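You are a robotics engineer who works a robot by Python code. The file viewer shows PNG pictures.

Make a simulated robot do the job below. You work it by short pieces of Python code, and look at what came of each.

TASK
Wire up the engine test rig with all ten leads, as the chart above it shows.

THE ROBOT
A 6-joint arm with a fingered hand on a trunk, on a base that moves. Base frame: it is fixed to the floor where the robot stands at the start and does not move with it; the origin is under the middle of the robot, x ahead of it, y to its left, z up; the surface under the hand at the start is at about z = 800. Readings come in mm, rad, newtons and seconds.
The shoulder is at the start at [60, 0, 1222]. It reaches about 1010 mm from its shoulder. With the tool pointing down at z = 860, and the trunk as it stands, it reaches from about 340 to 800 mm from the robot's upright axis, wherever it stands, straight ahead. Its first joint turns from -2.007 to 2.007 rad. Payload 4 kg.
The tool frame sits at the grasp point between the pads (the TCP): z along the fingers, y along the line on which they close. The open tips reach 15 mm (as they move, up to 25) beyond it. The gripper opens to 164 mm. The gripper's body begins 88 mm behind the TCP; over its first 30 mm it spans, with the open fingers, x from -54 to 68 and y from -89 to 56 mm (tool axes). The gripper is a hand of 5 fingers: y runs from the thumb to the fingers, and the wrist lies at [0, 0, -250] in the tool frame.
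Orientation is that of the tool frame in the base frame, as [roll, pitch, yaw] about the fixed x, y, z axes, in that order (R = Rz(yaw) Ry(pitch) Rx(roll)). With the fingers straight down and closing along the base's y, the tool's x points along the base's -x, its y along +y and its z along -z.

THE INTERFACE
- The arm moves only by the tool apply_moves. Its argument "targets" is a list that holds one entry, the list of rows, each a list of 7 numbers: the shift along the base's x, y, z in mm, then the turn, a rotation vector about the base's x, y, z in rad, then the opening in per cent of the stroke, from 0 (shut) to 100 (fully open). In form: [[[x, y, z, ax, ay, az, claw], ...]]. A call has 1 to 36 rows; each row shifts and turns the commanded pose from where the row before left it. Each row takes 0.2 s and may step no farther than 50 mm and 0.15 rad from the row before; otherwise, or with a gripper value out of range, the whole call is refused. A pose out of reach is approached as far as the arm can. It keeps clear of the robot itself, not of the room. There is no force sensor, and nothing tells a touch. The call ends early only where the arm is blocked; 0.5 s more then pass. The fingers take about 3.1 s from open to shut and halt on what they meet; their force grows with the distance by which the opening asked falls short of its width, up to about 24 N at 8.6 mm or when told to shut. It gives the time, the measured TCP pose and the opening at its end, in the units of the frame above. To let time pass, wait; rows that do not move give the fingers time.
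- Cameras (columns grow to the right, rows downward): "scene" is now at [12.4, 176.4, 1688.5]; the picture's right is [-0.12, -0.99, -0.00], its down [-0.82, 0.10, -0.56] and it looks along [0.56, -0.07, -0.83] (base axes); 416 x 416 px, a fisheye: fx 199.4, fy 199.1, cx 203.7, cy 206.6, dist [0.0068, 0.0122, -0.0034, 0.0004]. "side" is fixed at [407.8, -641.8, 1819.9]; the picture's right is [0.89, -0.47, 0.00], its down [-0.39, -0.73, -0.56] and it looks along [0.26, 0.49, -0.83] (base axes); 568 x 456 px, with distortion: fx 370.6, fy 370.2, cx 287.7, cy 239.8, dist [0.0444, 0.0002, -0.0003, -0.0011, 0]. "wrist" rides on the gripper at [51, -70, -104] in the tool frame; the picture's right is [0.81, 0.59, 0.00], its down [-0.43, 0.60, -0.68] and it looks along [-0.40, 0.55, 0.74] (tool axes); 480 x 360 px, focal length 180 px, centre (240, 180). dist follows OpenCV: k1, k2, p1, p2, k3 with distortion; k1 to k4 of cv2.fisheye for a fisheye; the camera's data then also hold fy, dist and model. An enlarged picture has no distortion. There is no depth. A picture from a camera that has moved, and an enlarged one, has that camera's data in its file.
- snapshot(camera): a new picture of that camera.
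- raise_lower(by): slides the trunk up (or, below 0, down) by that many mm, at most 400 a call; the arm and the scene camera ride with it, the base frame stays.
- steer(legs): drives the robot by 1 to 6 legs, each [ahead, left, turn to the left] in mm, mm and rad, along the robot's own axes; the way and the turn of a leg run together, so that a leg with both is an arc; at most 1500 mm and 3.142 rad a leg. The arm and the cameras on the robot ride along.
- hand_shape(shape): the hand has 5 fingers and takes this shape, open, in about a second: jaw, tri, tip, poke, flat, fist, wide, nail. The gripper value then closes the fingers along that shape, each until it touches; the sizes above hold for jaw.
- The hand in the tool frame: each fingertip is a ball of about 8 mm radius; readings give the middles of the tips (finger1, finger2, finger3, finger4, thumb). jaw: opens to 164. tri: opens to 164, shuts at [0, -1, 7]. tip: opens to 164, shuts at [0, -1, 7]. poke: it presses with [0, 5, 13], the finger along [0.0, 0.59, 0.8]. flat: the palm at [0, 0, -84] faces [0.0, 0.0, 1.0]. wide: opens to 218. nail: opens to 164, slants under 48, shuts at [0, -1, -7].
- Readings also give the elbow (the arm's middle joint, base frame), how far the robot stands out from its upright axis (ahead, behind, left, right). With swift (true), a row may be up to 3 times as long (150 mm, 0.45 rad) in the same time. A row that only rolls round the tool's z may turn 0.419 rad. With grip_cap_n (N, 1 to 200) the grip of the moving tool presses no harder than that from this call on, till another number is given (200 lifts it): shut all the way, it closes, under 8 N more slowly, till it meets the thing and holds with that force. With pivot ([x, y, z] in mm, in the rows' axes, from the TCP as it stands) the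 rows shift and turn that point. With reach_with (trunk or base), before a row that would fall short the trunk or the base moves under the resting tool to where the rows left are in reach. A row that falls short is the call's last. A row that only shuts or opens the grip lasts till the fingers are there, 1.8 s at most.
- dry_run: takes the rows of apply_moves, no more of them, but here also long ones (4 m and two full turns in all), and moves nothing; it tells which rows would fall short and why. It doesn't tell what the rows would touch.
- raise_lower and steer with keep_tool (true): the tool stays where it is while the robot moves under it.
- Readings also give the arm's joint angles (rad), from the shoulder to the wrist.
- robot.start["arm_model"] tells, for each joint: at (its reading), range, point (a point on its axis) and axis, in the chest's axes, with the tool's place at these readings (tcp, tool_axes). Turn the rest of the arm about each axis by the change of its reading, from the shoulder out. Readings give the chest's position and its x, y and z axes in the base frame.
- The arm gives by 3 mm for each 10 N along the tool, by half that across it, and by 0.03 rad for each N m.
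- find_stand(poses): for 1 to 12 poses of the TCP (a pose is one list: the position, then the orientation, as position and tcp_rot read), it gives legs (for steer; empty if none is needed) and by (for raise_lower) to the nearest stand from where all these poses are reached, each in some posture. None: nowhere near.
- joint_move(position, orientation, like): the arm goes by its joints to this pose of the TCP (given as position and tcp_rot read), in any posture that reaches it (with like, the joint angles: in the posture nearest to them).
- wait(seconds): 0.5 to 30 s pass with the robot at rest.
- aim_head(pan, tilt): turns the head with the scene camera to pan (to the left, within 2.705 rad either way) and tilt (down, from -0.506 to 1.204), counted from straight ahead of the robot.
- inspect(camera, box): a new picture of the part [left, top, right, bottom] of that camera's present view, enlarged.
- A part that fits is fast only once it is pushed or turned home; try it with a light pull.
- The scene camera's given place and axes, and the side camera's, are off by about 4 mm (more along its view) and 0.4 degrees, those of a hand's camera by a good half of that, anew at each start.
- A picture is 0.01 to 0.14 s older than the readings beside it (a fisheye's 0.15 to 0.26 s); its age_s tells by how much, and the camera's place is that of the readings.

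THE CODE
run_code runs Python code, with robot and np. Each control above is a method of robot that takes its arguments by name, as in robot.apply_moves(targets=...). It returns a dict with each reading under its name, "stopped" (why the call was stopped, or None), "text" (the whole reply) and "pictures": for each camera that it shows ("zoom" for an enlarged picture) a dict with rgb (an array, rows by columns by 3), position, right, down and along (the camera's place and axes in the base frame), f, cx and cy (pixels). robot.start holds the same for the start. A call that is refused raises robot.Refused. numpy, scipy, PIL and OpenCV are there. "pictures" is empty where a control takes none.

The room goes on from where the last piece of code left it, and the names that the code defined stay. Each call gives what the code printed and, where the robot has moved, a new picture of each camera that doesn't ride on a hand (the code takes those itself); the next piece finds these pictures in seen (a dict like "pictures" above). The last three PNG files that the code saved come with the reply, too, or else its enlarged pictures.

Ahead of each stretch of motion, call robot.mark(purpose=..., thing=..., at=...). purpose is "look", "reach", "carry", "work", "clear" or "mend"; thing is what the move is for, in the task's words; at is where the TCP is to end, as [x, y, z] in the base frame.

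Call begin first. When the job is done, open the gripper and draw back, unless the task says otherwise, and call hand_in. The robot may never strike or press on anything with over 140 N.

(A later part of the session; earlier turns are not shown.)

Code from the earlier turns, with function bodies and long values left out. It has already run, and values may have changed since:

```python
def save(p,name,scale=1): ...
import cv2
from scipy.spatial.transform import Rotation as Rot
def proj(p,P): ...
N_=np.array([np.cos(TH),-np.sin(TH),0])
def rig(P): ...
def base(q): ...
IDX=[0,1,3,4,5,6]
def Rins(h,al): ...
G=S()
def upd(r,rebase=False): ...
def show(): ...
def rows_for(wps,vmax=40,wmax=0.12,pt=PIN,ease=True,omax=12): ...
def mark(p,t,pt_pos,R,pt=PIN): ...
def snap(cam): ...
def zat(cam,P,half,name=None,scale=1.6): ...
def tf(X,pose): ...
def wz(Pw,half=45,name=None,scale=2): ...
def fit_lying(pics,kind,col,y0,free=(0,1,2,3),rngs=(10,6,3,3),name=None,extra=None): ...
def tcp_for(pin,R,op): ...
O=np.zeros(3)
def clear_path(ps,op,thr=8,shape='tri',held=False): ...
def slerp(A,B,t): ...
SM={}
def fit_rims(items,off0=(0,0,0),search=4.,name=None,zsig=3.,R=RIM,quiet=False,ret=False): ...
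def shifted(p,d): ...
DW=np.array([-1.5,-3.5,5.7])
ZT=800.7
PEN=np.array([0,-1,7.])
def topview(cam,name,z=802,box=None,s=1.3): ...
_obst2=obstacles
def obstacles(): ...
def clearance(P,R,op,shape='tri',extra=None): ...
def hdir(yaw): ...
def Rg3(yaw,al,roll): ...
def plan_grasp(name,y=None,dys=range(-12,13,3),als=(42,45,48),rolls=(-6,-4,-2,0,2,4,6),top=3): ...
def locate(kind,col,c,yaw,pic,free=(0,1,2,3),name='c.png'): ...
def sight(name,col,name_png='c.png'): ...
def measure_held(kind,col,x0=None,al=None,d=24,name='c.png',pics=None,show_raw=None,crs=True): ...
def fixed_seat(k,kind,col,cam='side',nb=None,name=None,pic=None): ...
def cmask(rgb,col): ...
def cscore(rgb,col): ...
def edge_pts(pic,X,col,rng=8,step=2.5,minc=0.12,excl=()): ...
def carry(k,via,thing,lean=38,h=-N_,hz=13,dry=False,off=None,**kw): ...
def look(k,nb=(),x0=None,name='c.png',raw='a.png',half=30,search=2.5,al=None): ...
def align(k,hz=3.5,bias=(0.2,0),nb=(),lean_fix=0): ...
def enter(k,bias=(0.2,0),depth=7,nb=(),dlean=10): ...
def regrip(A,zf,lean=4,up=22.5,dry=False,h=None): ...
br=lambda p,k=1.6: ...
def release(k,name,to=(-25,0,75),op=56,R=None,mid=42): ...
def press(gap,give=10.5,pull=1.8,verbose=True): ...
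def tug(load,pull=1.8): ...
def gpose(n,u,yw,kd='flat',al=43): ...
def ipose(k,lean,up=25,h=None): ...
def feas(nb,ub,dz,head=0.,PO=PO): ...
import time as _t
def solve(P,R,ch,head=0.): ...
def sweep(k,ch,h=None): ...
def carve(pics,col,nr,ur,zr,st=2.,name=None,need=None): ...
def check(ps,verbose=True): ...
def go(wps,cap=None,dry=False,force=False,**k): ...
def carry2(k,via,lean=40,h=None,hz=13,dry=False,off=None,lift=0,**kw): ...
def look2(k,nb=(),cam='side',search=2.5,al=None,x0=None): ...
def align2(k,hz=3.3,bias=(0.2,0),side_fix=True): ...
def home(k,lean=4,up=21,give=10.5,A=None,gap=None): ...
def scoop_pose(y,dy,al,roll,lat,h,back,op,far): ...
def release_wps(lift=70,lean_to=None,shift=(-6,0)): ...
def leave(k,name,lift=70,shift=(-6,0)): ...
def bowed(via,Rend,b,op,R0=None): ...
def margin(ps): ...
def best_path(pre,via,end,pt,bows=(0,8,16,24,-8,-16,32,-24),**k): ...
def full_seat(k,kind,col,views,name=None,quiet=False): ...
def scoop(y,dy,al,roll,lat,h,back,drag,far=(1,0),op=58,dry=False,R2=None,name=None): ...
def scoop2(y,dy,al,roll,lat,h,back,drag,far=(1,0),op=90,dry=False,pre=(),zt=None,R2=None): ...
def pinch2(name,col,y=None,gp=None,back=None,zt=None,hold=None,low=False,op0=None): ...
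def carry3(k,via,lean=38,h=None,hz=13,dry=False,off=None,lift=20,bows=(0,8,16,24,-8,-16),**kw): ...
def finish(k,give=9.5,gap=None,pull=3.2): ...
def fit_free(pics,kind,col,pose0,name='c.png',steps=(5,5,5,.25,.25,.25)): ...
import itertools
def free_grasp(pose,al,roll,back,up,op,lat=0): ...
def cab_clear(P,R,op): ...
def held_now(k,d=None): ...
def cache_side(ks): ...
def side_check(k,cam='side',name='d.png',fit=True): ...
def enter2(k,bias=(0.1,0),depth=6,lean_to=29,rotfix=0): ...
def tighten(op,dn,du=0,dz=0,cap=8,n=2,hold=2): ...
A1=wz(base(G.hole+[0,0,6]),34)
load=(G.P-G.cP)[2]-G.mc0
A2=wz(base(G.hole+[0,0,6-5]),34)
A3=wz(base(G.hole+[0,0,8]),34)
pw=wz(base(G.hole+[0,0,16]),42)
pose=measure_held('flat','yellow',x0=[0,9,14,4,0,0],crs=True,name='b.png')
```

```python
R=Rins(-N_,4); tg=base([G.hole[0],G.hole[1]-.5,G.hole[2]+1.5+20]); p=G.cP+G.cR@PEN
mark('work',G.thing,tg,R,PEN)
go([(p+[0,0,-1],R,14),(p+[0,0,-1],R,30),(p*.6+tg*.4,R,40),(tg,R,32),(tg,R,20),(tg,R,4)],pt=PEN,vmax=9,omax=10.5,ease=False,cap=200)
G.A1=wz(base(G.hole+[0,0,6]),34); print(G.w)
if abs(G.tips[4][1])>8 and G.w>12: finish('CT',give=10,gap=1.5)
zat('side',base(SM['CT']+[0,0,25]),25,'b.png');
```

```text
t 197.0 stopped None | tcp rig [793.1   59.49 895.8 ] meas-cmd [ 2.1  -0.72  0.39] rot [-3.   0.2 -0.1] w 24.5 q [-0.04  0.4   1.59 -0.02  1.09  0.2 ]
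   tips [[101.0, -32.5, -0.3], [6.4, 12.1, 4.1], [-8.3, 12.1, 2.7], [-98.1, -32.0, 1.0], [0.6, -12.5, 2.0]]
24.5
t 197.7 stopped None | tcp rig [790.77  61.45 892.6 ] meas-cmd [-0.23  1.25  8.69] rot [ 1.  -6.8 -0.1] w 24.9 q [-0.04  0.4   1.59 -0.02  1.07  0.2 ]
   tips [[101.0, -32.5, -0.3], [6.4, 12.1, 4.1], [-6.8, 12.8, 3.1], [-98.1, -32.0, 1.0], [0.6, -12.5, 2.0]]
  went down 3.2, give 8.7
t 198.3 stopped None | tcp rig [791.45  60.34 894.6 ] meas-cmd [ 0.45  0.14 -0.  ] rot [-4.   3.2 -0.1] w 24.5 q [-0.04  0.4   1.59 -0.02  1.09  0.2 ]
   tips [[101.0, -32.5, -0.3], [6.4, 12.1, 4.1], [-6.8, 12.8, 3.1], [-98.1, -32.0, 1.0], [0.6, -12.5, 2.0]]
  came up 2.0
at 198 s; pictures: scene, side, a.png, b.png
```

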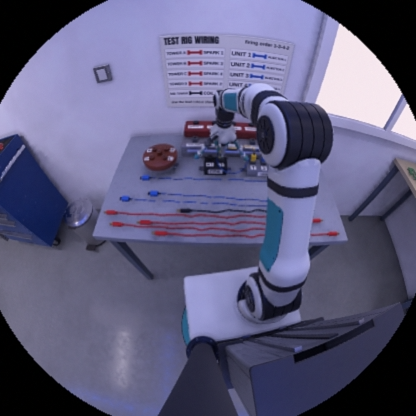

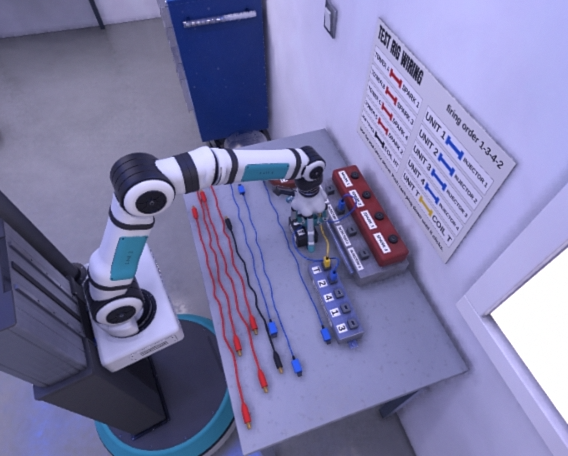

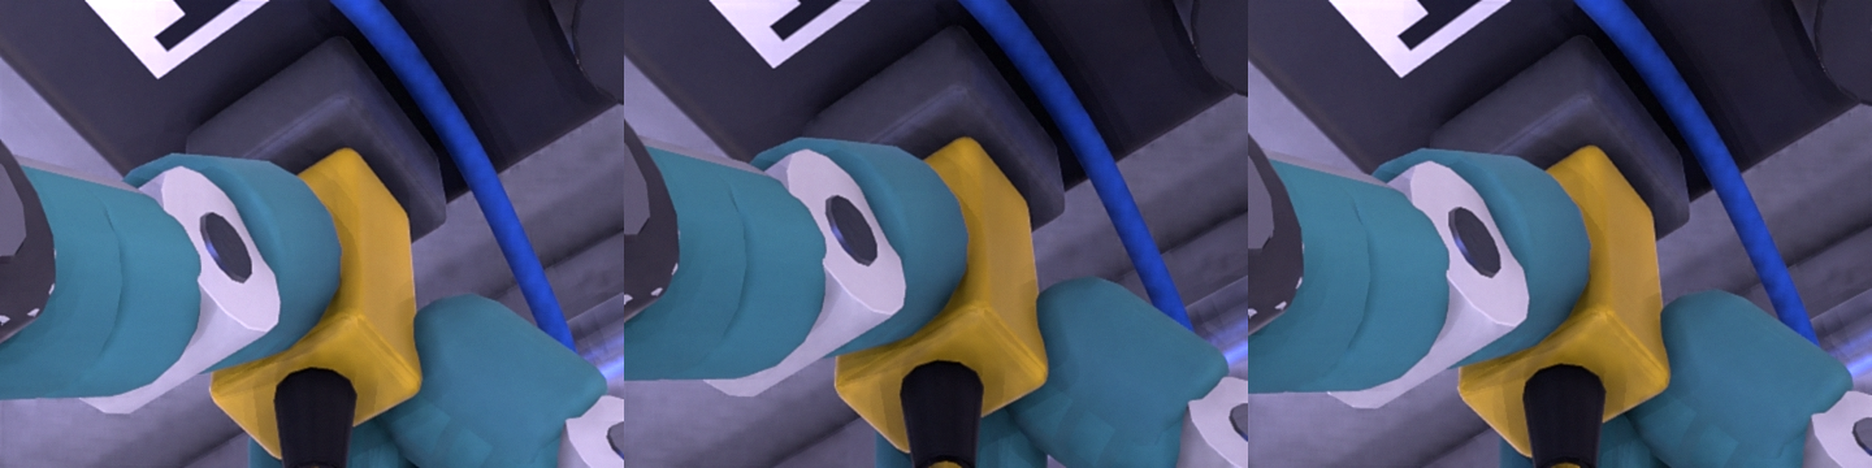

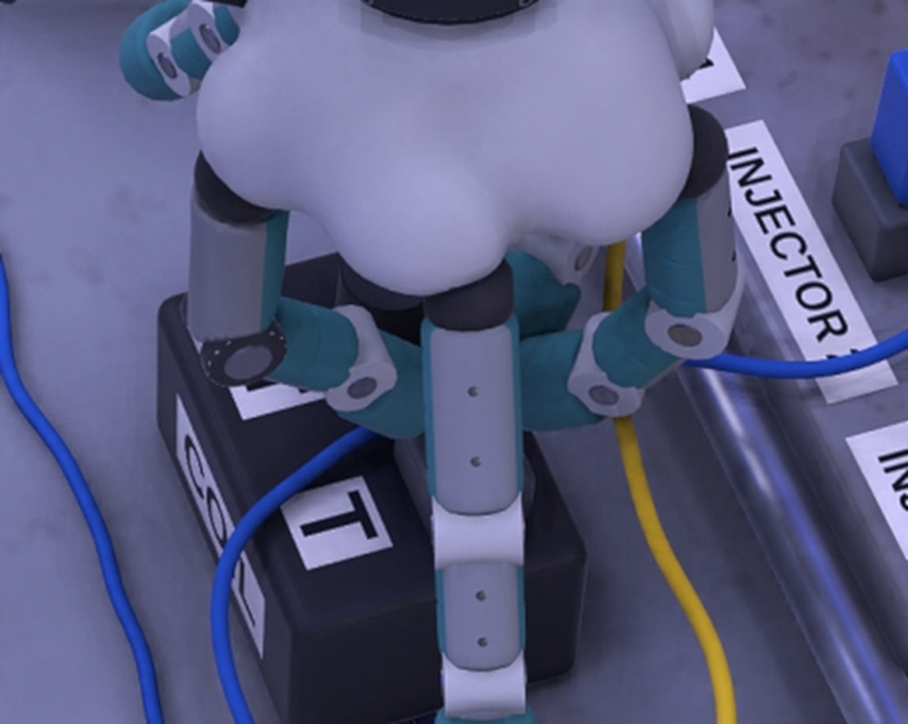

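```python
wp=release_wps()[:3]; mark('clear',G.thing,G.cP+[0,0,95],G.cR,O); G.plugged['CT']='y'; go(wp+[(wp[-1][0]+[0,0,8],G.cR,48)],pt=O,vmax=26,omax=11,ease=False)
def trunk(by,keep=False):
    z0=G.chest[2]; mc=G.P-G.cP; r=robot.raise_lower(by=by,keep_tool=keep); upd(r)
    if not keep: G.cP=G.cP+[0,0,by]
    show(); print('  chest',rig(G.chest))
trunk(80)
save(snap('wrist'),'c.png',2); topview('side','a.png')
full_seat('CT','flat','yellow',[('side',()),('scene',('HT',))],name='b.png');
```

```text
t 200.2 stopped None | tcp rig [792.35  61.09 917.2 ] meas-cmd [1.35 0.89 0.6 ] rot [-4.   3.2 -0.1] w 47.7 q [-0.04  0.38  1.55 -0.02  1.13  0.2 ]
   tips [[112.1, -35.8, -10.8], [19.1, 26.0, 7.3], [-18.8, 25.9, 5.6], [-111.2, -35.8, -10.0], [-0.2, -31.4, 6.5]]
t 201.8 stopped None | tcp rig [792.    62.05 996.6 ] meas-cmd [ 1.    1.84 -0.  ] rot [-4.   3.2 -0.1] w 47.7 q [-0.04  0.38  1.55 -0.01  1.14  0.2 ]
   tips [[112.1, -35.8, -10.8], [19.1, 26.0, 7.3], [-18.8, 25.9, 5.6], [-111.8, -36.2, -10.2], [-0.2, -31.4, 6.5]]
  chest [ 164.71  -54.78 1042.  ]
   CT gap -0.3 n 0.1 u 0.2 tilts -0.2 -1.0 yaw 0.2 0.1 [55, 77]
at 202 s; pictures: scene, side, c.png, a.png, b.png
```

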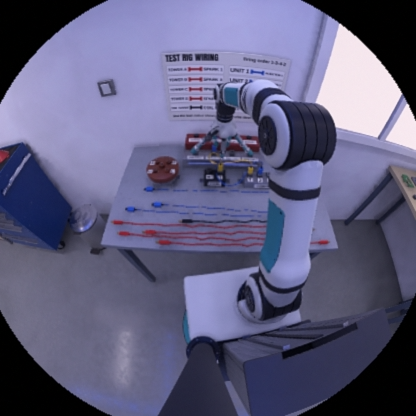

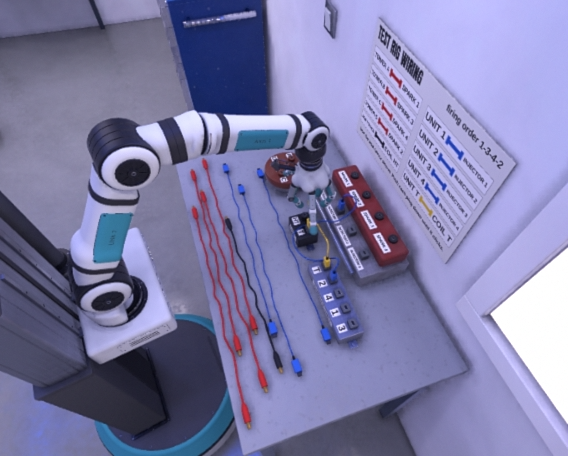

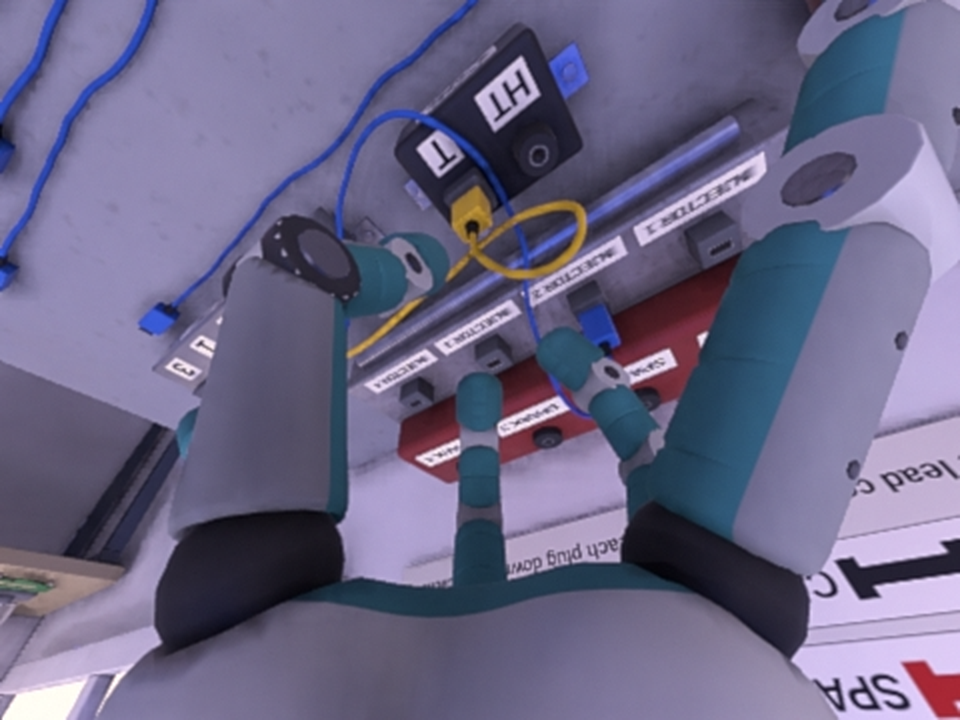

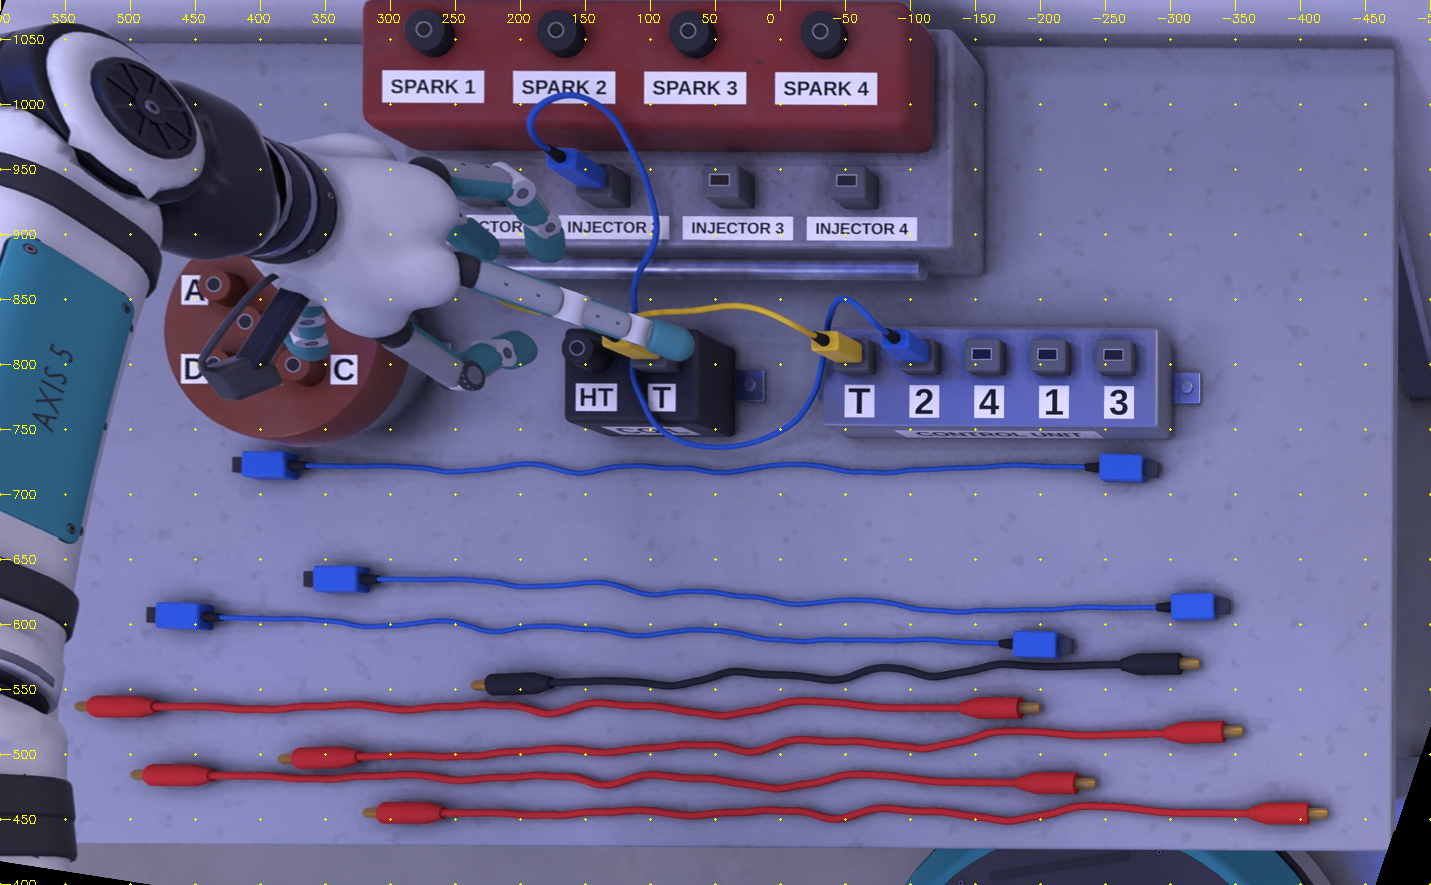

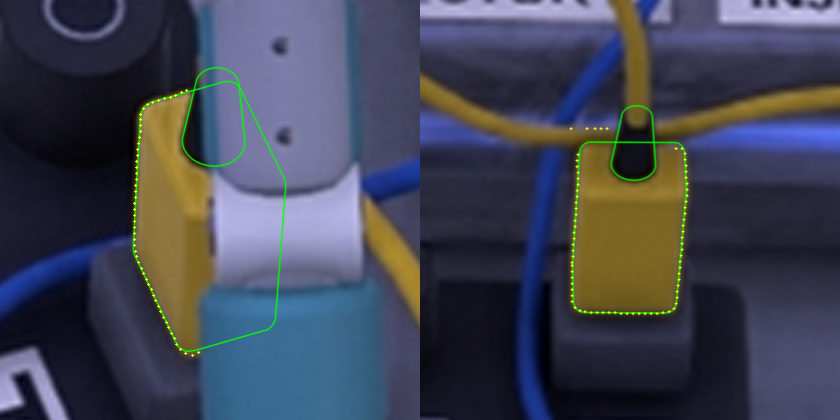

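```python
def tool_tip(which,op):
    r=(op+16)/2; return {'f2':np.array([.588*r,.809*r,7]),'f3':np.array([-.588*r,.809*r,7]),'th':np.array([0,-r,7.])}[which]
def rake_search(name,lat,h,back,drag,yaws,als,rolls,ops,whichs,top=6,Rg=None):
    G.target=name; n,u,yw,kd=G.lying[name]; tip=base([n,u,ZT+h])-back*hdir(yw)+lat*N_; out=[]; Rg=Rg3(yw,43,0)
    for which in whichs:
      for op in ops:
        for yaw in yaws:
          for al in als:
            for ro in rolls:
                R=Rg3(np.radians(yaw),al,ro); t=tool_tip(which,op); c={}
                for d in (0,drag):
                    for k,v in clearance(tip+base([d,0,0])-R@t,R,op).items(): c[k]=min(c.get(k,99),v)
                m=min([7]+list(c.values())); ang=Rot.from_matrix(R@Rg.T).magnitude()
                out.append((m-2.0*ang-op*.004,which,op,yaw,al,ro,round(ang,2),{'-'.join(k):round(float(v),1) for k,v in c.items() if v<7}))
    out.sort(key=lambda a:-a[0]); k=0
    for o in out[:40]:
        R=Rg3(np.radians(o[3]),o[4],o[5]); m,q=solve(tip-R@tool_tip(o[1],o[2]),R,G.chest,G.head)
        if m>.04:
            print('  ',round(o[0],1),o[1:],round(m,2)); k+=1
            if k>=top: break
t0=_t.time()
for nm in ('b1L','b1R'):
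    n,u,yw,kd=G.lying[nm]; c=np.array([n,u])-17*np.array([np.cos(yw),np.sin(yw)]); y=locate(kd,'blue',c,yw,shifted(zat('side',base([*c,803]),38),DW),free=(0,1,3))
rake_search('b1L',12.5,18.5,18,-48,(30,45,60,75,90),(45,55,65,75,85),(-12,-6,0,6),(58,100,140),('f2','f3'))
print(); rake_search('b1R',12,18.5,19,-48,(-30,-45,-60,-75,-90),(45,55,65,75),(-6,0,6,12),(58,100),('f2','f3'))
print(_t.time()-t0)
for nm,u,yw in (('b1L',404,1.57),('b1R',-284,-1.57)):
    for n in (680,670): print(nm,n); plan_grasp(nm,y=(n,u,yw,'flat'),dys=(-9,-6,-3,0,3,6,9),als=(42,45),top=1)
```

```text
plug [720.9  405.21 807.8 ] yaw deg 89.9 res 0.04 n 49
  plug [ 718.05 -283.31  807.8 ] yaw deg -91.7 res 0.26 n 72
   -0.5 ('f2', 100, 30, 45, -6, 1.05, {'f3-table': 3.4, 'f2-cap': 2.0, 'f1-M': 4.6}) 0.78
   -0.7 ('f2', 140, 30, 45, 0, 1.05, {'f2-cap': 2.0}) 0.81
   -0.7 ('f2', 140, 30, 45, 6, 1.05, {'f2-cap': 2.0, 'f1-A': 6.1, 'f1-D': 5.7, 'f1-M': 6.0}) 0.79
   -0.9 ('f2', 140, 75, 75, -6, 0.64, {'f3-table': 0.9, 'f2-cap': 0.9}) 0.43
   -1.0 ('f2', 140, 30, 55, 0, 1.07, {'f2-cap': 2.0, 'f1-A': 1.7, 'f1-D': 1.7}) 0.6
   -1.0 ('f2', 140, 45, 45, 6, 0.79, {'f2-cap': 1.2, 'f1-A': 6.3, 'f1-D': 6.0}) 0.75

   -0.3 ('f3', 58, -60, 45, 6, 0.54, {'f2-table': 6.0, 'f3-unit': 1.0}) 0.33
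   -0.4 ('f3', 58, -60, 45, 12, 0.57, {'f2-table': 1.4, 'f3-unit': 1.0}) 0.29
   -0.4 ('f3', 58, -60, 45, 0, 0.52, {'f3-unit': 0.9}) 0.38
   -0.4 ('f3', 58, -60, 55, 6, 0.58, {'f2-table': 6.0, 'f3-unit': 1.0}) 0.41
   -0.5 ('f3', 100, -60, 45, -6, 0.53, {'f3-unit': 1.0, 'f2-Lb3R': 3.8}) 0.43
   -0.5 ('f3', 58, -60, 55, 12, 0.62, {'f2-table': 1.5, 'f3-unit': 1.0}) 0.36
15.960332155227661
b1L 680
   -2.9 (0, 42, -4, {'f1-cap': -0.8, 'f2-cap': -0.3, 'f1-D': 3.7, 'f3-Lb3L': -1.4})
b1L 670
   -3.5 (9, 45, 0, {'f1-cap': 0.6, 'f2-cap': 1.1, 'f3-Lb3L': -2.3})
b1R 680
   5.5 (-3, 42, 0, {})
b1R 670
   5.6 (-3, 42, 0, {})
at 202 s; pictures: c.png
```

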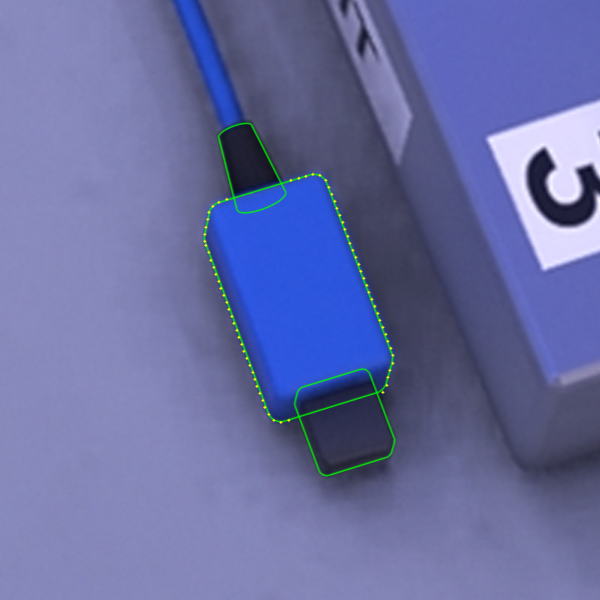

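```python
def rake_search(name,lat,h,back,drag,yaws,als,rolls,ops,whichs,top=5):
    G.target=name; n,u,yw,kd=G.lying[name]; tip=base([n,u,ZT+h])-back*hdir(yw)+lat*N_; out=[]; Rg=Rg3(yw,43,0)
    for which,op,yaw,al,ro in itertools.product(whichs,ops,yaws,als,rolls):
        R=Rg3(np.radians(yaw),al,ro); t=tool_tip(which,op); c={}
        for d in (0,1):
            for k,v in clearance(tip+base([*drag,0])*d-R@t,R,op).items(): c[k]=min(c.get(k,99),v)
        m=min([5]+list(c.values())); ang=Rot.from_matrix(R@Rg.T).magnitude()
        out.append((m-2.5*ang-op*.004,which,op,yaw,al,ro,round(ang,2),{'-'.join(k):round(float(v),1) for k,v in c.items() if v<7}))
    out.sort(key=lambda a:-a[0])
    for o in out[:top]:
        R=Rg3(np.radians(o[3]),o[4],o[5]); m,q=solve(tip-R@tool_tip(o[1],o[2]),R,G.chest,G.head); print('  ',round(o[0],1),o[1:],round(m,2))
G.lying['b1L']=(722.5,403.5,1.57,'flat')
rake_search('b1L',12,18.5,15,(-43,45),(45,55,65,75),(45,55,65,75),(-5,0,5),(90,115,140),('f2',))
for n,u in ((680,450),(678,440),(675,460)): print(n,u); plan_grasp('b1L',y=(n,u,1.62,'flat'),dys=(-6,-3,0,3,6),als=(42,45),top=1)
```

```text
-0.0 ('f2', 140, 45, 45, -5, 0.79, {'f3-table': 2.5, 'f2-cap': 2.7}) 0.76
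   -0.1 ('f2', 140, 45, 55, -5, 0.82, {'f3-table': 2.5, 'f2-cap': 2.7}) 0.16
   -0.2 ('f2', 140, 45, 45, 0, 0.79, {'f2-cap': 2.3}) 0.05
   -0.3 ('f2', 140, 45, 65, -5, 0.89, {'f3-table': 2.5, 'f2-cap': 2.6}) -0.0
   -0.4 ('f2', 140, 55, 65, -5, 0.74, {'f3-table': 2.5, 'f2-cap': 2.0, 'f3-Lb4L': 3.0}) 0.04
680 450
   5.5 (-3, 45, 0, {})
678 440
   5.2 (-6, 45, 0, {})
675 460
   5.9 (0, 42, 0, {})
at 202 s; pictures: none, as the robot has not moved
```

```python
n,u,yw,kd=G.lying['b1L']; tip=base([n,u,ZT+18.5])-15*hdir(yw)+12*N_; G.target='b1L'
for yaw,al,ro,op in [(45,45,-3,140),(55,65,-4,140),(65,75,-4,140),(60,72,-3,130),(75,80,-4,140),(70,80,-4,120),(50,75,-3,110)]:
    R=Rg3(np.radians(yaw),al,ro); t=tool_tip('f2',op); Rg=Rg3(1.62,43,0); Pg=gpose(677,452,1.62)[0]
    wp=[(base([740,250,990]),slerp(G.cR,R,.55),op),(tip-R@t+base([-14,6,70]),R,op),(tip-R@t,R,op),(tip-R@t+base([-43,45,0]),R,op),(Pg+[0,0,10],Rg,58)]
    rows,ps=rows_for(wp,pt=O); c=clearance(tip-R@t,R,op)
    print(yaw,al,ro,op,np.round(margin(ps),2),{'-'.join(k):round(float(v),1) for k,v in c.items() if v<9})
```

```text
45 45 -3 140 [-4.44  0.05  1.46] {'f3-table': 5.7, 'f2-cap': 2.6}
55 65 -4 140 [-0.05  0.37  0.38] {'f3-table': 4.1, 'f2-cap': 1.9}
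65 75 -4 140 [0.14 0.5  0.32] {'f3-table': 4.1, 'f2-cap': 1.7}
60 72 -3 130 [0.09 0.47 0.37] {'f3-table': 6.0, 'f2-cap': 1.1}
75 80 -4 140 [0.27 0.55 0.3 ] {'f3-table': 4.1, 'f2-cap': 1.6}
70 80 -4 120 [0.22 0.54 0.34] {'f3-table': 4.9, 'f2-cap': -0.4}
50 75 -3 110 [-0.17  0.45  0.35] {'f3-table': 6.6, 'f1-cap': -7.5, 'f2-cap': 0.5}
at 202 s; pictures: none, as the robot has not moved
```

```python
G.thing='blue lead, left plug beside the distributor'; R=Rg3(np.radians(75),80,-4.5); op=140; t=tool_tip('f2',op); P=tip-R@t
wp=best_path([],[(base([745,230,995]),.5),(P+base([-16,6,85]),.95)],[(P+base([-6,3,20]),R,op)],O,bows=(0,8,-8),omax=11)
wp[0]=(wp[0][0],wp[0][1],100)
ps=go(wp,pt=O,dry=True,omax=11); clear_path(ps,op)
mark('reach',G.thing,P,R,O); go(wp,pt=O,omax=11)
y=sight('b1L','blue'); zat('side',base([730,385,830]),25,'b.png');
```

```text
bow 0 margin 0.27 min|J6| 0.87 step 0.19
  rows 18 q end [-0.66  0.79  1.3   0.02  0.87  2.63] min|J6| 0.87 max step 0.19
  near: {}
  rows 18 q end [-0.66  0.79  1.3   0.02  0.87  2.63] min|J6| 0.87 max step 0.19
t 206.5 stopped None | tcp rig [699.95 460.93 852.1 ] meas-cmd [ 1.21 -1.62 -1.3 ] rot [0.  3.7 1.4] w 139.7 q [-0.66  0.78  1.3   0.03  0.87  2.62]
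   tips [[112.1, -35.8, -10.8], [44.6, 62.7, 7.5], [-46.4, 62.8, 7.1], [-111.8, -36.2, -10.2], [0.1, -77.8, 6.6]]
  plug [722.1  407.13 811.46] yaw deg 89.8 res 0.17 n 109
at 207 s; pictures: scene, side, a.png, c.png, b.png
```

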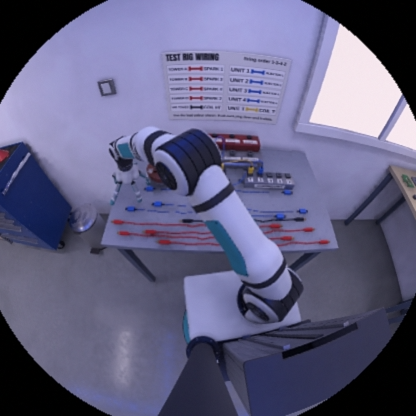

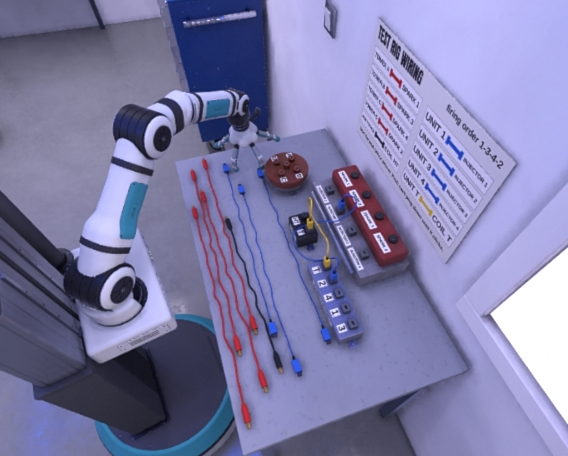

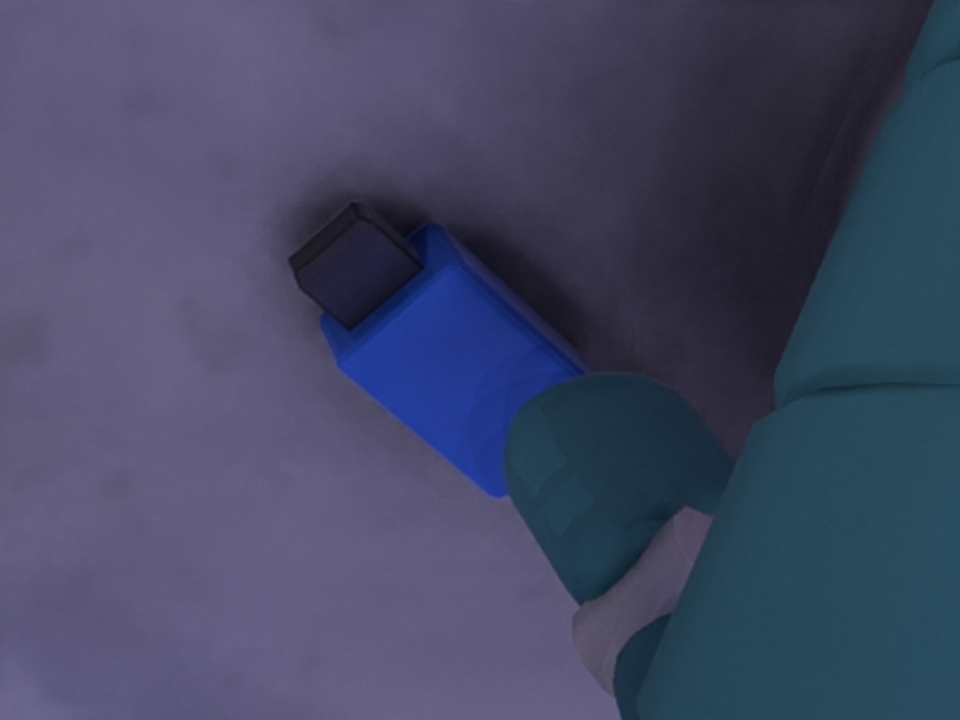

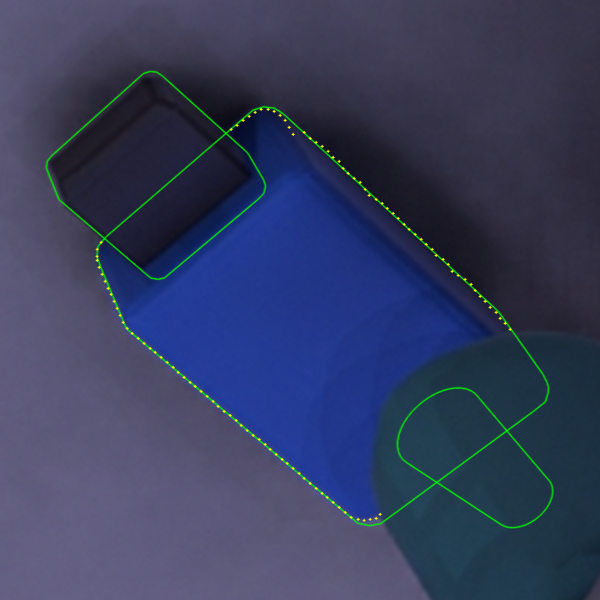

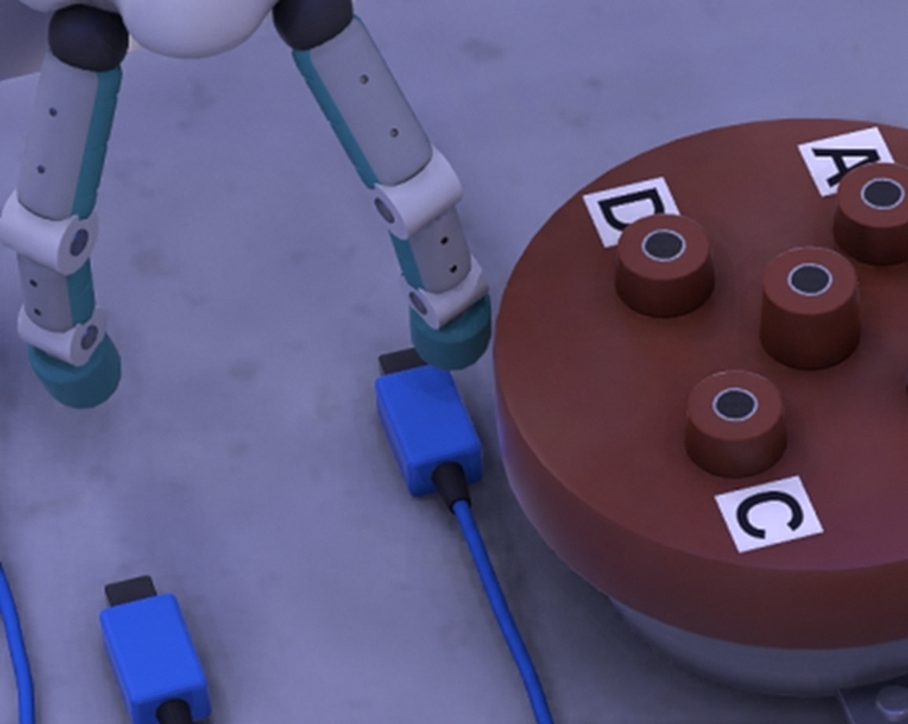

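```python
pic=wz(base([722,388,809]),45); y=fit_lying([pic],'flat','blue',[y[0],y[1],809.5,y[3]],free=(0,1,3),rngs=(8,5,3))
def rake(y,R,t,op,lat,h,back,drag,zt,vmax=14):
    tip=base([y[0],y[1],zt+h])-back*hdir(y[3])+lat*N_; D=base([*drag,0])
    wp=[(tip+[0,0,8]-N_*1.5,R,op),(tip+[0,0,1],R,op),(tip+D*.05,R,op),(tip+D*.45,R,op),(tip+D,R,op),(tip+D+base([1.5,0,6]),R,op)]
    ps=go(wp,pt=t,dry=True,vmax=vmax,ease=False); clear_path(ps,op,thr=5)
    mark('work',G.thing,tip+D,R,t); go(wp,pt=t,vmax=vmax,ease=False)
rake(y,G.cR,t,140,12,18.3,15,(-44,48),ZT+1.2)
G.lying['b1L']=(y[0]-43,y[1]+46,y[3],'flat'); topview('side','b.png'); y=sight('b1L','blue')
```

```text
plug [721.57 406.11 809.5 ] yaw deg 90.1 res 0.31 n 103
  rows 7 q end [-0.75  0.83  1.25 -0.    0.87  2.73] min|J6| 0.84 max step 0.03
  near: {'f3-Lb4L': (-9.7, 5), 'f3-table': (4.3, 1), 'f2-cap': (4.9, 0)}
t 208.2 stopped None | tcp rig [661.61 511.43 840.4 ] meas-cmd [0.28 1.26 0.  ] rot [0.  3.7 1.4] w 139.6 q [-0.75  0.83  1.25  0.    0.87  2.73]
   tips [[112.1, -35.8, -10.8], [46.2, 62.8, 6.4], [-46.4, 62.8, 7.1], [-111.8, -36.2, -10.2], [0.1, -77.8, 6.6]]
Traceback (most recent call last):
  File "code152", line 8, in <module>
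    G.lying['b1L']=(y[0]-43,y[1]+46,y[3],'flat'); topview('side','b.png'); y=sight('b1L','blue')
                                                                             ~~~~~^^^^^^^^^^^^^^
  File "code60", line 14, in sight
    y=locate(kd,col,c,yw,pic,name=name_png); G.y=y; return y
  File "code59", line 47, in locate
    zc=ZC[kind]; b=blobs(pic,col,zc,c)[0]; d=b[1]*np.sign(b[1]@[np.cos(yaw),np.sin(yaw)]); f=b[0]+d*(16.4 if kind=='flat' else 20)
                   ~~~~~~~~~~~~~~~~~~~^^^
IndexError: list index out of range
at 208 s; pictures: scene, side, b.png, a.png
```

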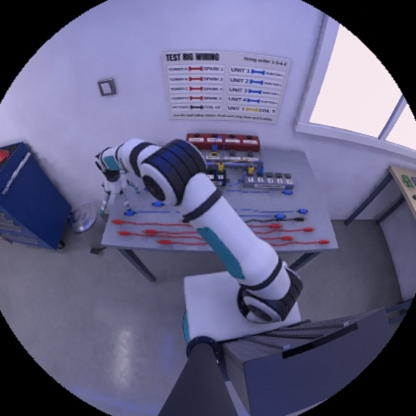

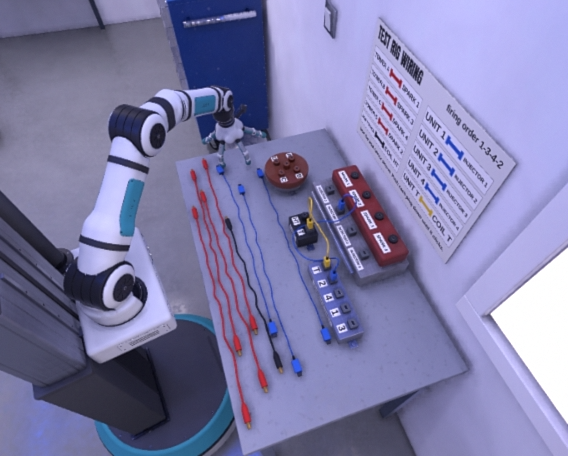

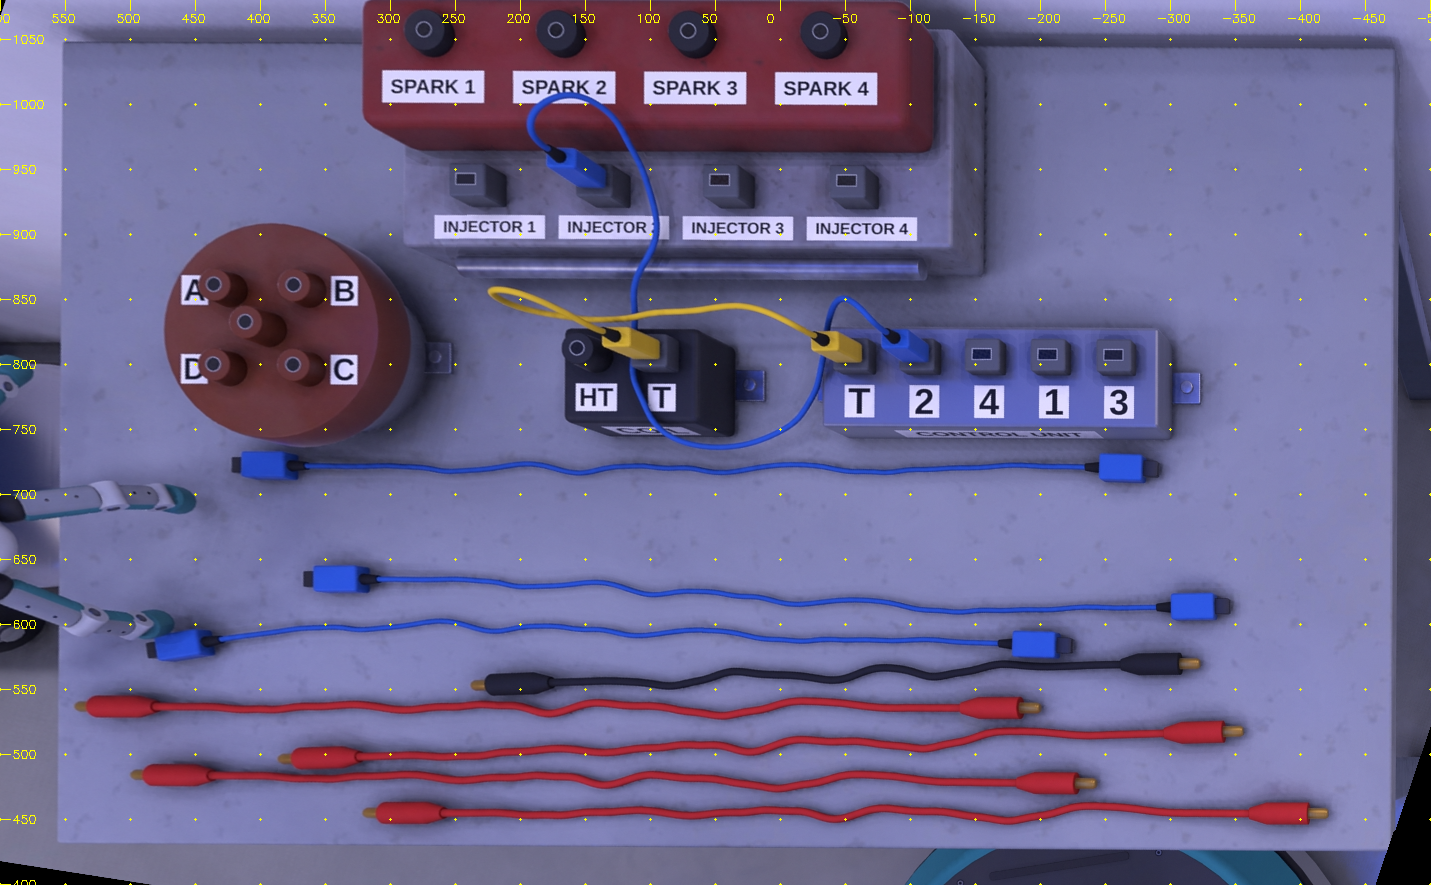

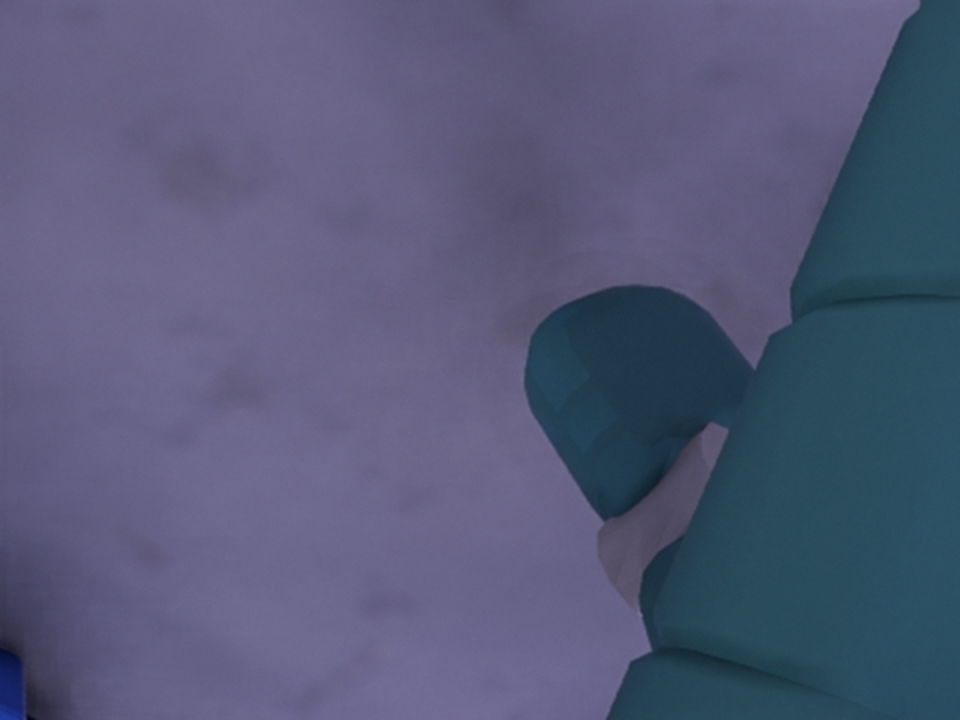

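```python
def relocate(nm,col,cam='side',add=(0,0)):
    n,u,yw,kd=G.lying[nm]; c=np.array([n,u])-17*np.array([np.cos(yw),np.sin(yw)])
    y=locate(kd,col,c,yw,shifted(zat(cam,base([*c,803]),38),DW),free=(0,1,3)); G.lying[nm]=(y[0]+add[0],y[1]+add[1],y[3],kd); return y
G.lying['b1L']=(721.6,406,1.571,'flat'); G.lying['b4L']=(582,472,1.68,'flat')
relocate('b3L','blue',add=(1,1))
def obstacles():
    bx,cy=_obst2()
    for k,(n,u,yw,kd) in G.lying.items():
        if k==G.target: continue
        a=np.array([np.cos(yw),np.sin(yw)]); s=np.array([-a[1],a[0]]); f=np.array([n,u])
        if kd=='flat':
            for d in (4,12,20,29):
                for l in (-5.8,5.8): cy.append(('L'+k,f-d*a+l*s,4.2,(ZT,ZT+14.2)))
            cy+=[('L'+k,f+5*a,6,(ZT,ZT+10.5)),('L'+k,f-39*a,4,(ZT,ZT+11))]
        else:
            cy+=[('L'+k,f-d*a,8,(ZT,ZT+15)) for d in (6,16,26,34)]+[('L'+k,f+8*a,4.5,(ZT,ZT+12))]
    return bx,cy
out=[]; G.target='b1L'
for n,yw,al,ro in itertools.product((664,669,674,679),(80,87,94,101,108),(44,50,56),(-6,-4,-2,0)):
    R=Rg3(np.radians(yw),al,ro); pin=base([n,405,ZT+8.6])-24*hdir(np.radians(yw)); c={}
    for op in (54,42):
        for k,d in clearance(tcp_for(pin,R,op),R,op).items():
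            if k[1]!='table': c[k]=min(c.get(k,99),d)
    out.append((min(c.values()),n,yw,al,ro,{'-'.join(k):round(float(v),1) for k,v in c.items() if v<5}))
out.sort(key=lambda a:-a[0])
for o in out[:12]: print(round(o[0],1),o[1:])
```

```text
plug [633.09 350.33 807.8 ] yaw deg 90.0 res 0.14 n 52
0.0 (674, 94, 56, 0, {'f1-cap': 0.5, 'f2-cap': 0.0, 'f3-Lb3L': 0.6})
-0.5 (674, 94, 56, -2, {'f1-cap': 2.8, 'f2-cap': 1.1, 'f3-Lb3L': -0.5})
-0.8 (669, 101, 56, -4, {'f2-cap': -0.1, 'f3-Lb3L': -0.8})
-1.1 (669, 101, 56, -2, {'f2-cap': -1.1, 'f3-Lb3L': -0.4})
-1.4 (669, 94, 56, 0, {'f1-cap': 2.4, 'f3-Lb3L': -1.4})
-1.4 (664, 108, 56, -4, {'f2-cap': -1.2, 'f3-Lb3L': -1.4})
-1.6 (674, 94, 56, -4, {'f2-cap': 2.1, 'f3-Lb3L': -1.6})
-1.7 (664, 108, 56, -6, {'f2-cap': -0.3, 'f3-Lb3L': -1.7})
-1.8 (679, 94, 56, -6, {'f2-cap': -1.8, 'f3-Lb3L': 0.1})
-2.0 (664, 108, 50, -6, {'f2-cap': -2.0, 'f3-Lb3L': -2.0})
-2.0 (669, 101, 56, -6, {'f2-cap': 0.9, 'f3-Lb3L': -2.0})
-2.1 (664, 108, 56, -2, {'f2-cap': -2.1, 'f3-Lb3L': -0.9})
at 208 s; pictures: c.png
```

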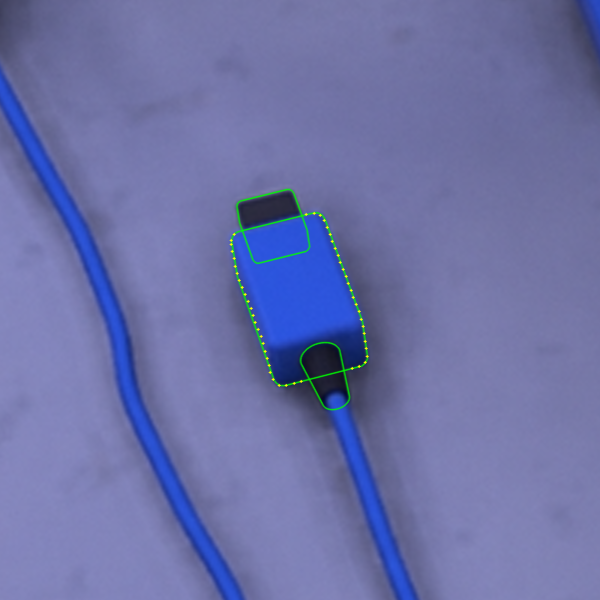

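```python
def clear_path(ps,op,thr=8,shape='tri',held=False):
    ex=(tf(np.array([[0,0,8.],[0,0,-6],[0,0,-22]]),G.held),[5,9,9]) if held else None; w={}
    for i,(P,R) in enumerate(ps):
        for k,d in clearance(P,R,op[i] if np.ndim(op) else op,shape,ex).items():
            if d<thr and d<w.get(k,(99,))[0]: w[k]=(round(d,1),i)
    if w: print('  near:',{'-'.join(k):(float(v[0]),v[1]) for k,v in sorted(w.items(),key=lambda a:a[1][0])})
    return min([99]+[v[0] for k,v in w.items() if k[1]!='table' or v[0]<-3])
def steps(wps,pt=O,cap=None,dry=False,minclear=None,held=False):
    """one row per waypoint"""
    P,R=G.cP,G.cR; rows=[]; ps=[]
    for p,Rn,op in wps:
        Pn=np.array(p)-Rn@pt; rows.append([*map(float,Pn-P),*map(float,Rot.from_matrix(Rn@R.T).as_rotvec()),float(op/1.64)]); P,R=Pn,Rn; ps.append((Pn,Rn))
    check(ps,verbose=False)
    m=clear_path(ps,[w[2] for w in wps],thr=4,held=held) if minclear is not None else 99
    if dry: return ps
    if G.problem or (minclear is not None and m<minclear): raise RuntimeError('path not clear')
    r=robot.apply_moves(targets=[rows],**({} if cap is None else {'grip_cap_n':cap})); G.cP,G.cR=ps[-1]; G.open=wps[-1][2]; upd(r); show()
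    if r['stopped']: print(r['text']); raise RuntimeError('stopped')
def travel(wp,pt=O,minclear=1,held=False,**k):
    rows,ps=rows_for(wp,pt=pt,**k); m=clear_path(ps[1:],[r_[6]*1.64 for r_ in rows[1:]],held=held)
    if m<minclear: raise RuntimeError('path not clear')
    go(wp,pt=pt,**k)
y=relocate('b1R','blue',add=(1,0)); G.target='b1R'
for yaw,al,ro in [(-60,46,3),(-55,48,3),(-55,52,4),(-50,48,2),(-62,55,4)]:
    R=Rg3(np.radians(yaw),al,ro); t=tool_tip('f3',58); tip=base([y[0],y[1],ZT+11])-43*hdir(y[3])+12*N_
    print(yaw,al,ro,{'-'.join(k):round(float(v),1) for k,v in clearance(tip-R@t,R,58).items() if v<8},{'-'.join(k):round(float(v),1) for k,v in clearance(tip-R@t-48*N_,R,58).items() if v<8},solve(tip-R@t,R,G.chest,G.head)[1][IDX])
```

```text
plug [ 718.07 -283.29  807.8 ] yaw deg -91.7 res 0.28 n 72
-60 46 3 {'f3-table': 3.0, 'f2-table': 0.7, 'f3-unit': 1.2} {'f3-table': 3.0, 'f2-table': 0.7} [ 0.34  0.41  2.22 -1.71  0.53 -0.7 ]
-55 48 3 {'f3-table': 3.0, 'f2-table': 0.7, 'f3-unit': 1.2, 'th-unit': 5.6} {'f3-table': 3.0, 'f2-table': 0.7} [ 0.38  0.39  2.23 -1.77  0.44 -0.74]
-55 52 4 {'f3-table': 3.0, 'f2-table': -0.0, 'f3-unit': 1.2, 'th-unit': 1.6} {'f3-table': 3.0, 'f2-table': -0.0} [ 0.42  0.39  2.2  -1.62  0.36 -0.9 ]
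-50 48 2 {'f3-table': 3.0, 'f2-table': 1.5, 'f3-unit': 1.2, 'th-unit': 6.0} {'f3-table': 3.0, 'f2-table': 1.5} [ 0.41  0.39  2.24 -1.88  0.4  -0.73]
-62 55 4 {'f3-table': 3.0, 'f2-table': -0.0, 'f3-unit': 0.8, 'th-unit': 0.4} {'f3-table': 3.0, 'f2-table': -0.0} [ 0.4   0.4   2.15 -1.32  0.41 -1.09]
at 208 s; pictures: c.png
```

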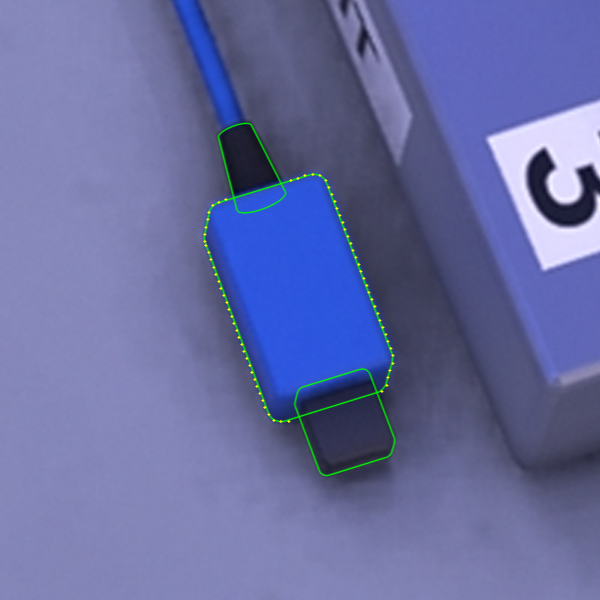

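```python
G.thing='blue lead, right plug beside the control unit'
R=Rg3(np.radians(-62),45,0); t=tool_tip('f3',58); tip=base([y[0]+1,y[1],ZT+8.6])-43*hdir(y[3])+11.5*N_; P=tip-R@t; Rm=Rins(-N_,6)
wp=[(G.cP+base([-4,-10,45]),slerp(G.cR,Rm,.08),125),(base([640,330,945]),slerp(G.cR,Rm,.5),90),(base([635,70,965]),Rm,58),(P+base([-30,40,80]),slerp(Rm,R,.85),58),(P+base([-12,0,26]),R,58)]
ps=go(wp,pt=O,dry=True,vmax=46,wmax=.14); print(margin(ps))
mark('reach',G.thing,P,R,O); travel(wp,vmax=46,wmax=.14)
y=sight('b1R','blue'); p=wz(base([735,-255,803]),60); im=cv2.resize(br(p),None,fx=2,fy=2)
for nn in (738,741,744):
    cv2.polylines(im,[np.round(proj(p,base([[nn,-290,y[2]-7.1],[nn,-200,y[2]-7.1]]))*2).astype(np.int32)],False,(0,255,0),1)
save(im,'b.png')
```

```text
rows 31 q end [ 0.31  0.35  2.23 -1.54  0.6  -0.86] min|J6| 0.6 max step 0.21
(np.float64(0.31755326179551924), np.float64(0.5990014100213409), np.float64(0.2095007369635622))
  rows 31 q end [ 0.31  0.35  2.23 -1.54  0.6  -0.86] min|J6| 0.6 max step 0.21
t 215.0 stopped None | tcp rig [ 709.75 -266.65  862.1 ] meas-cmd [ 1.53 -1.81  0.68] rot [ 0.8 -1.9 -1.4] w 57.9 q [ 0.31  0.35  2.22 -1.54  0.6  -0.86]
   tips [[112.5, -36.4, -11.4], [22.5, 29.6, 7.2], [-22.0, 29.5, 7.0], [-112.5, -36.8, -11.0], [0.1, -36.5, 7.3]]
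  plug [ 717.05 -279.46  809.06] yaw deg -91.7 res 0.16 n 129
at 215 s; pictures: scene, side, a.png, c.png, b.png
```

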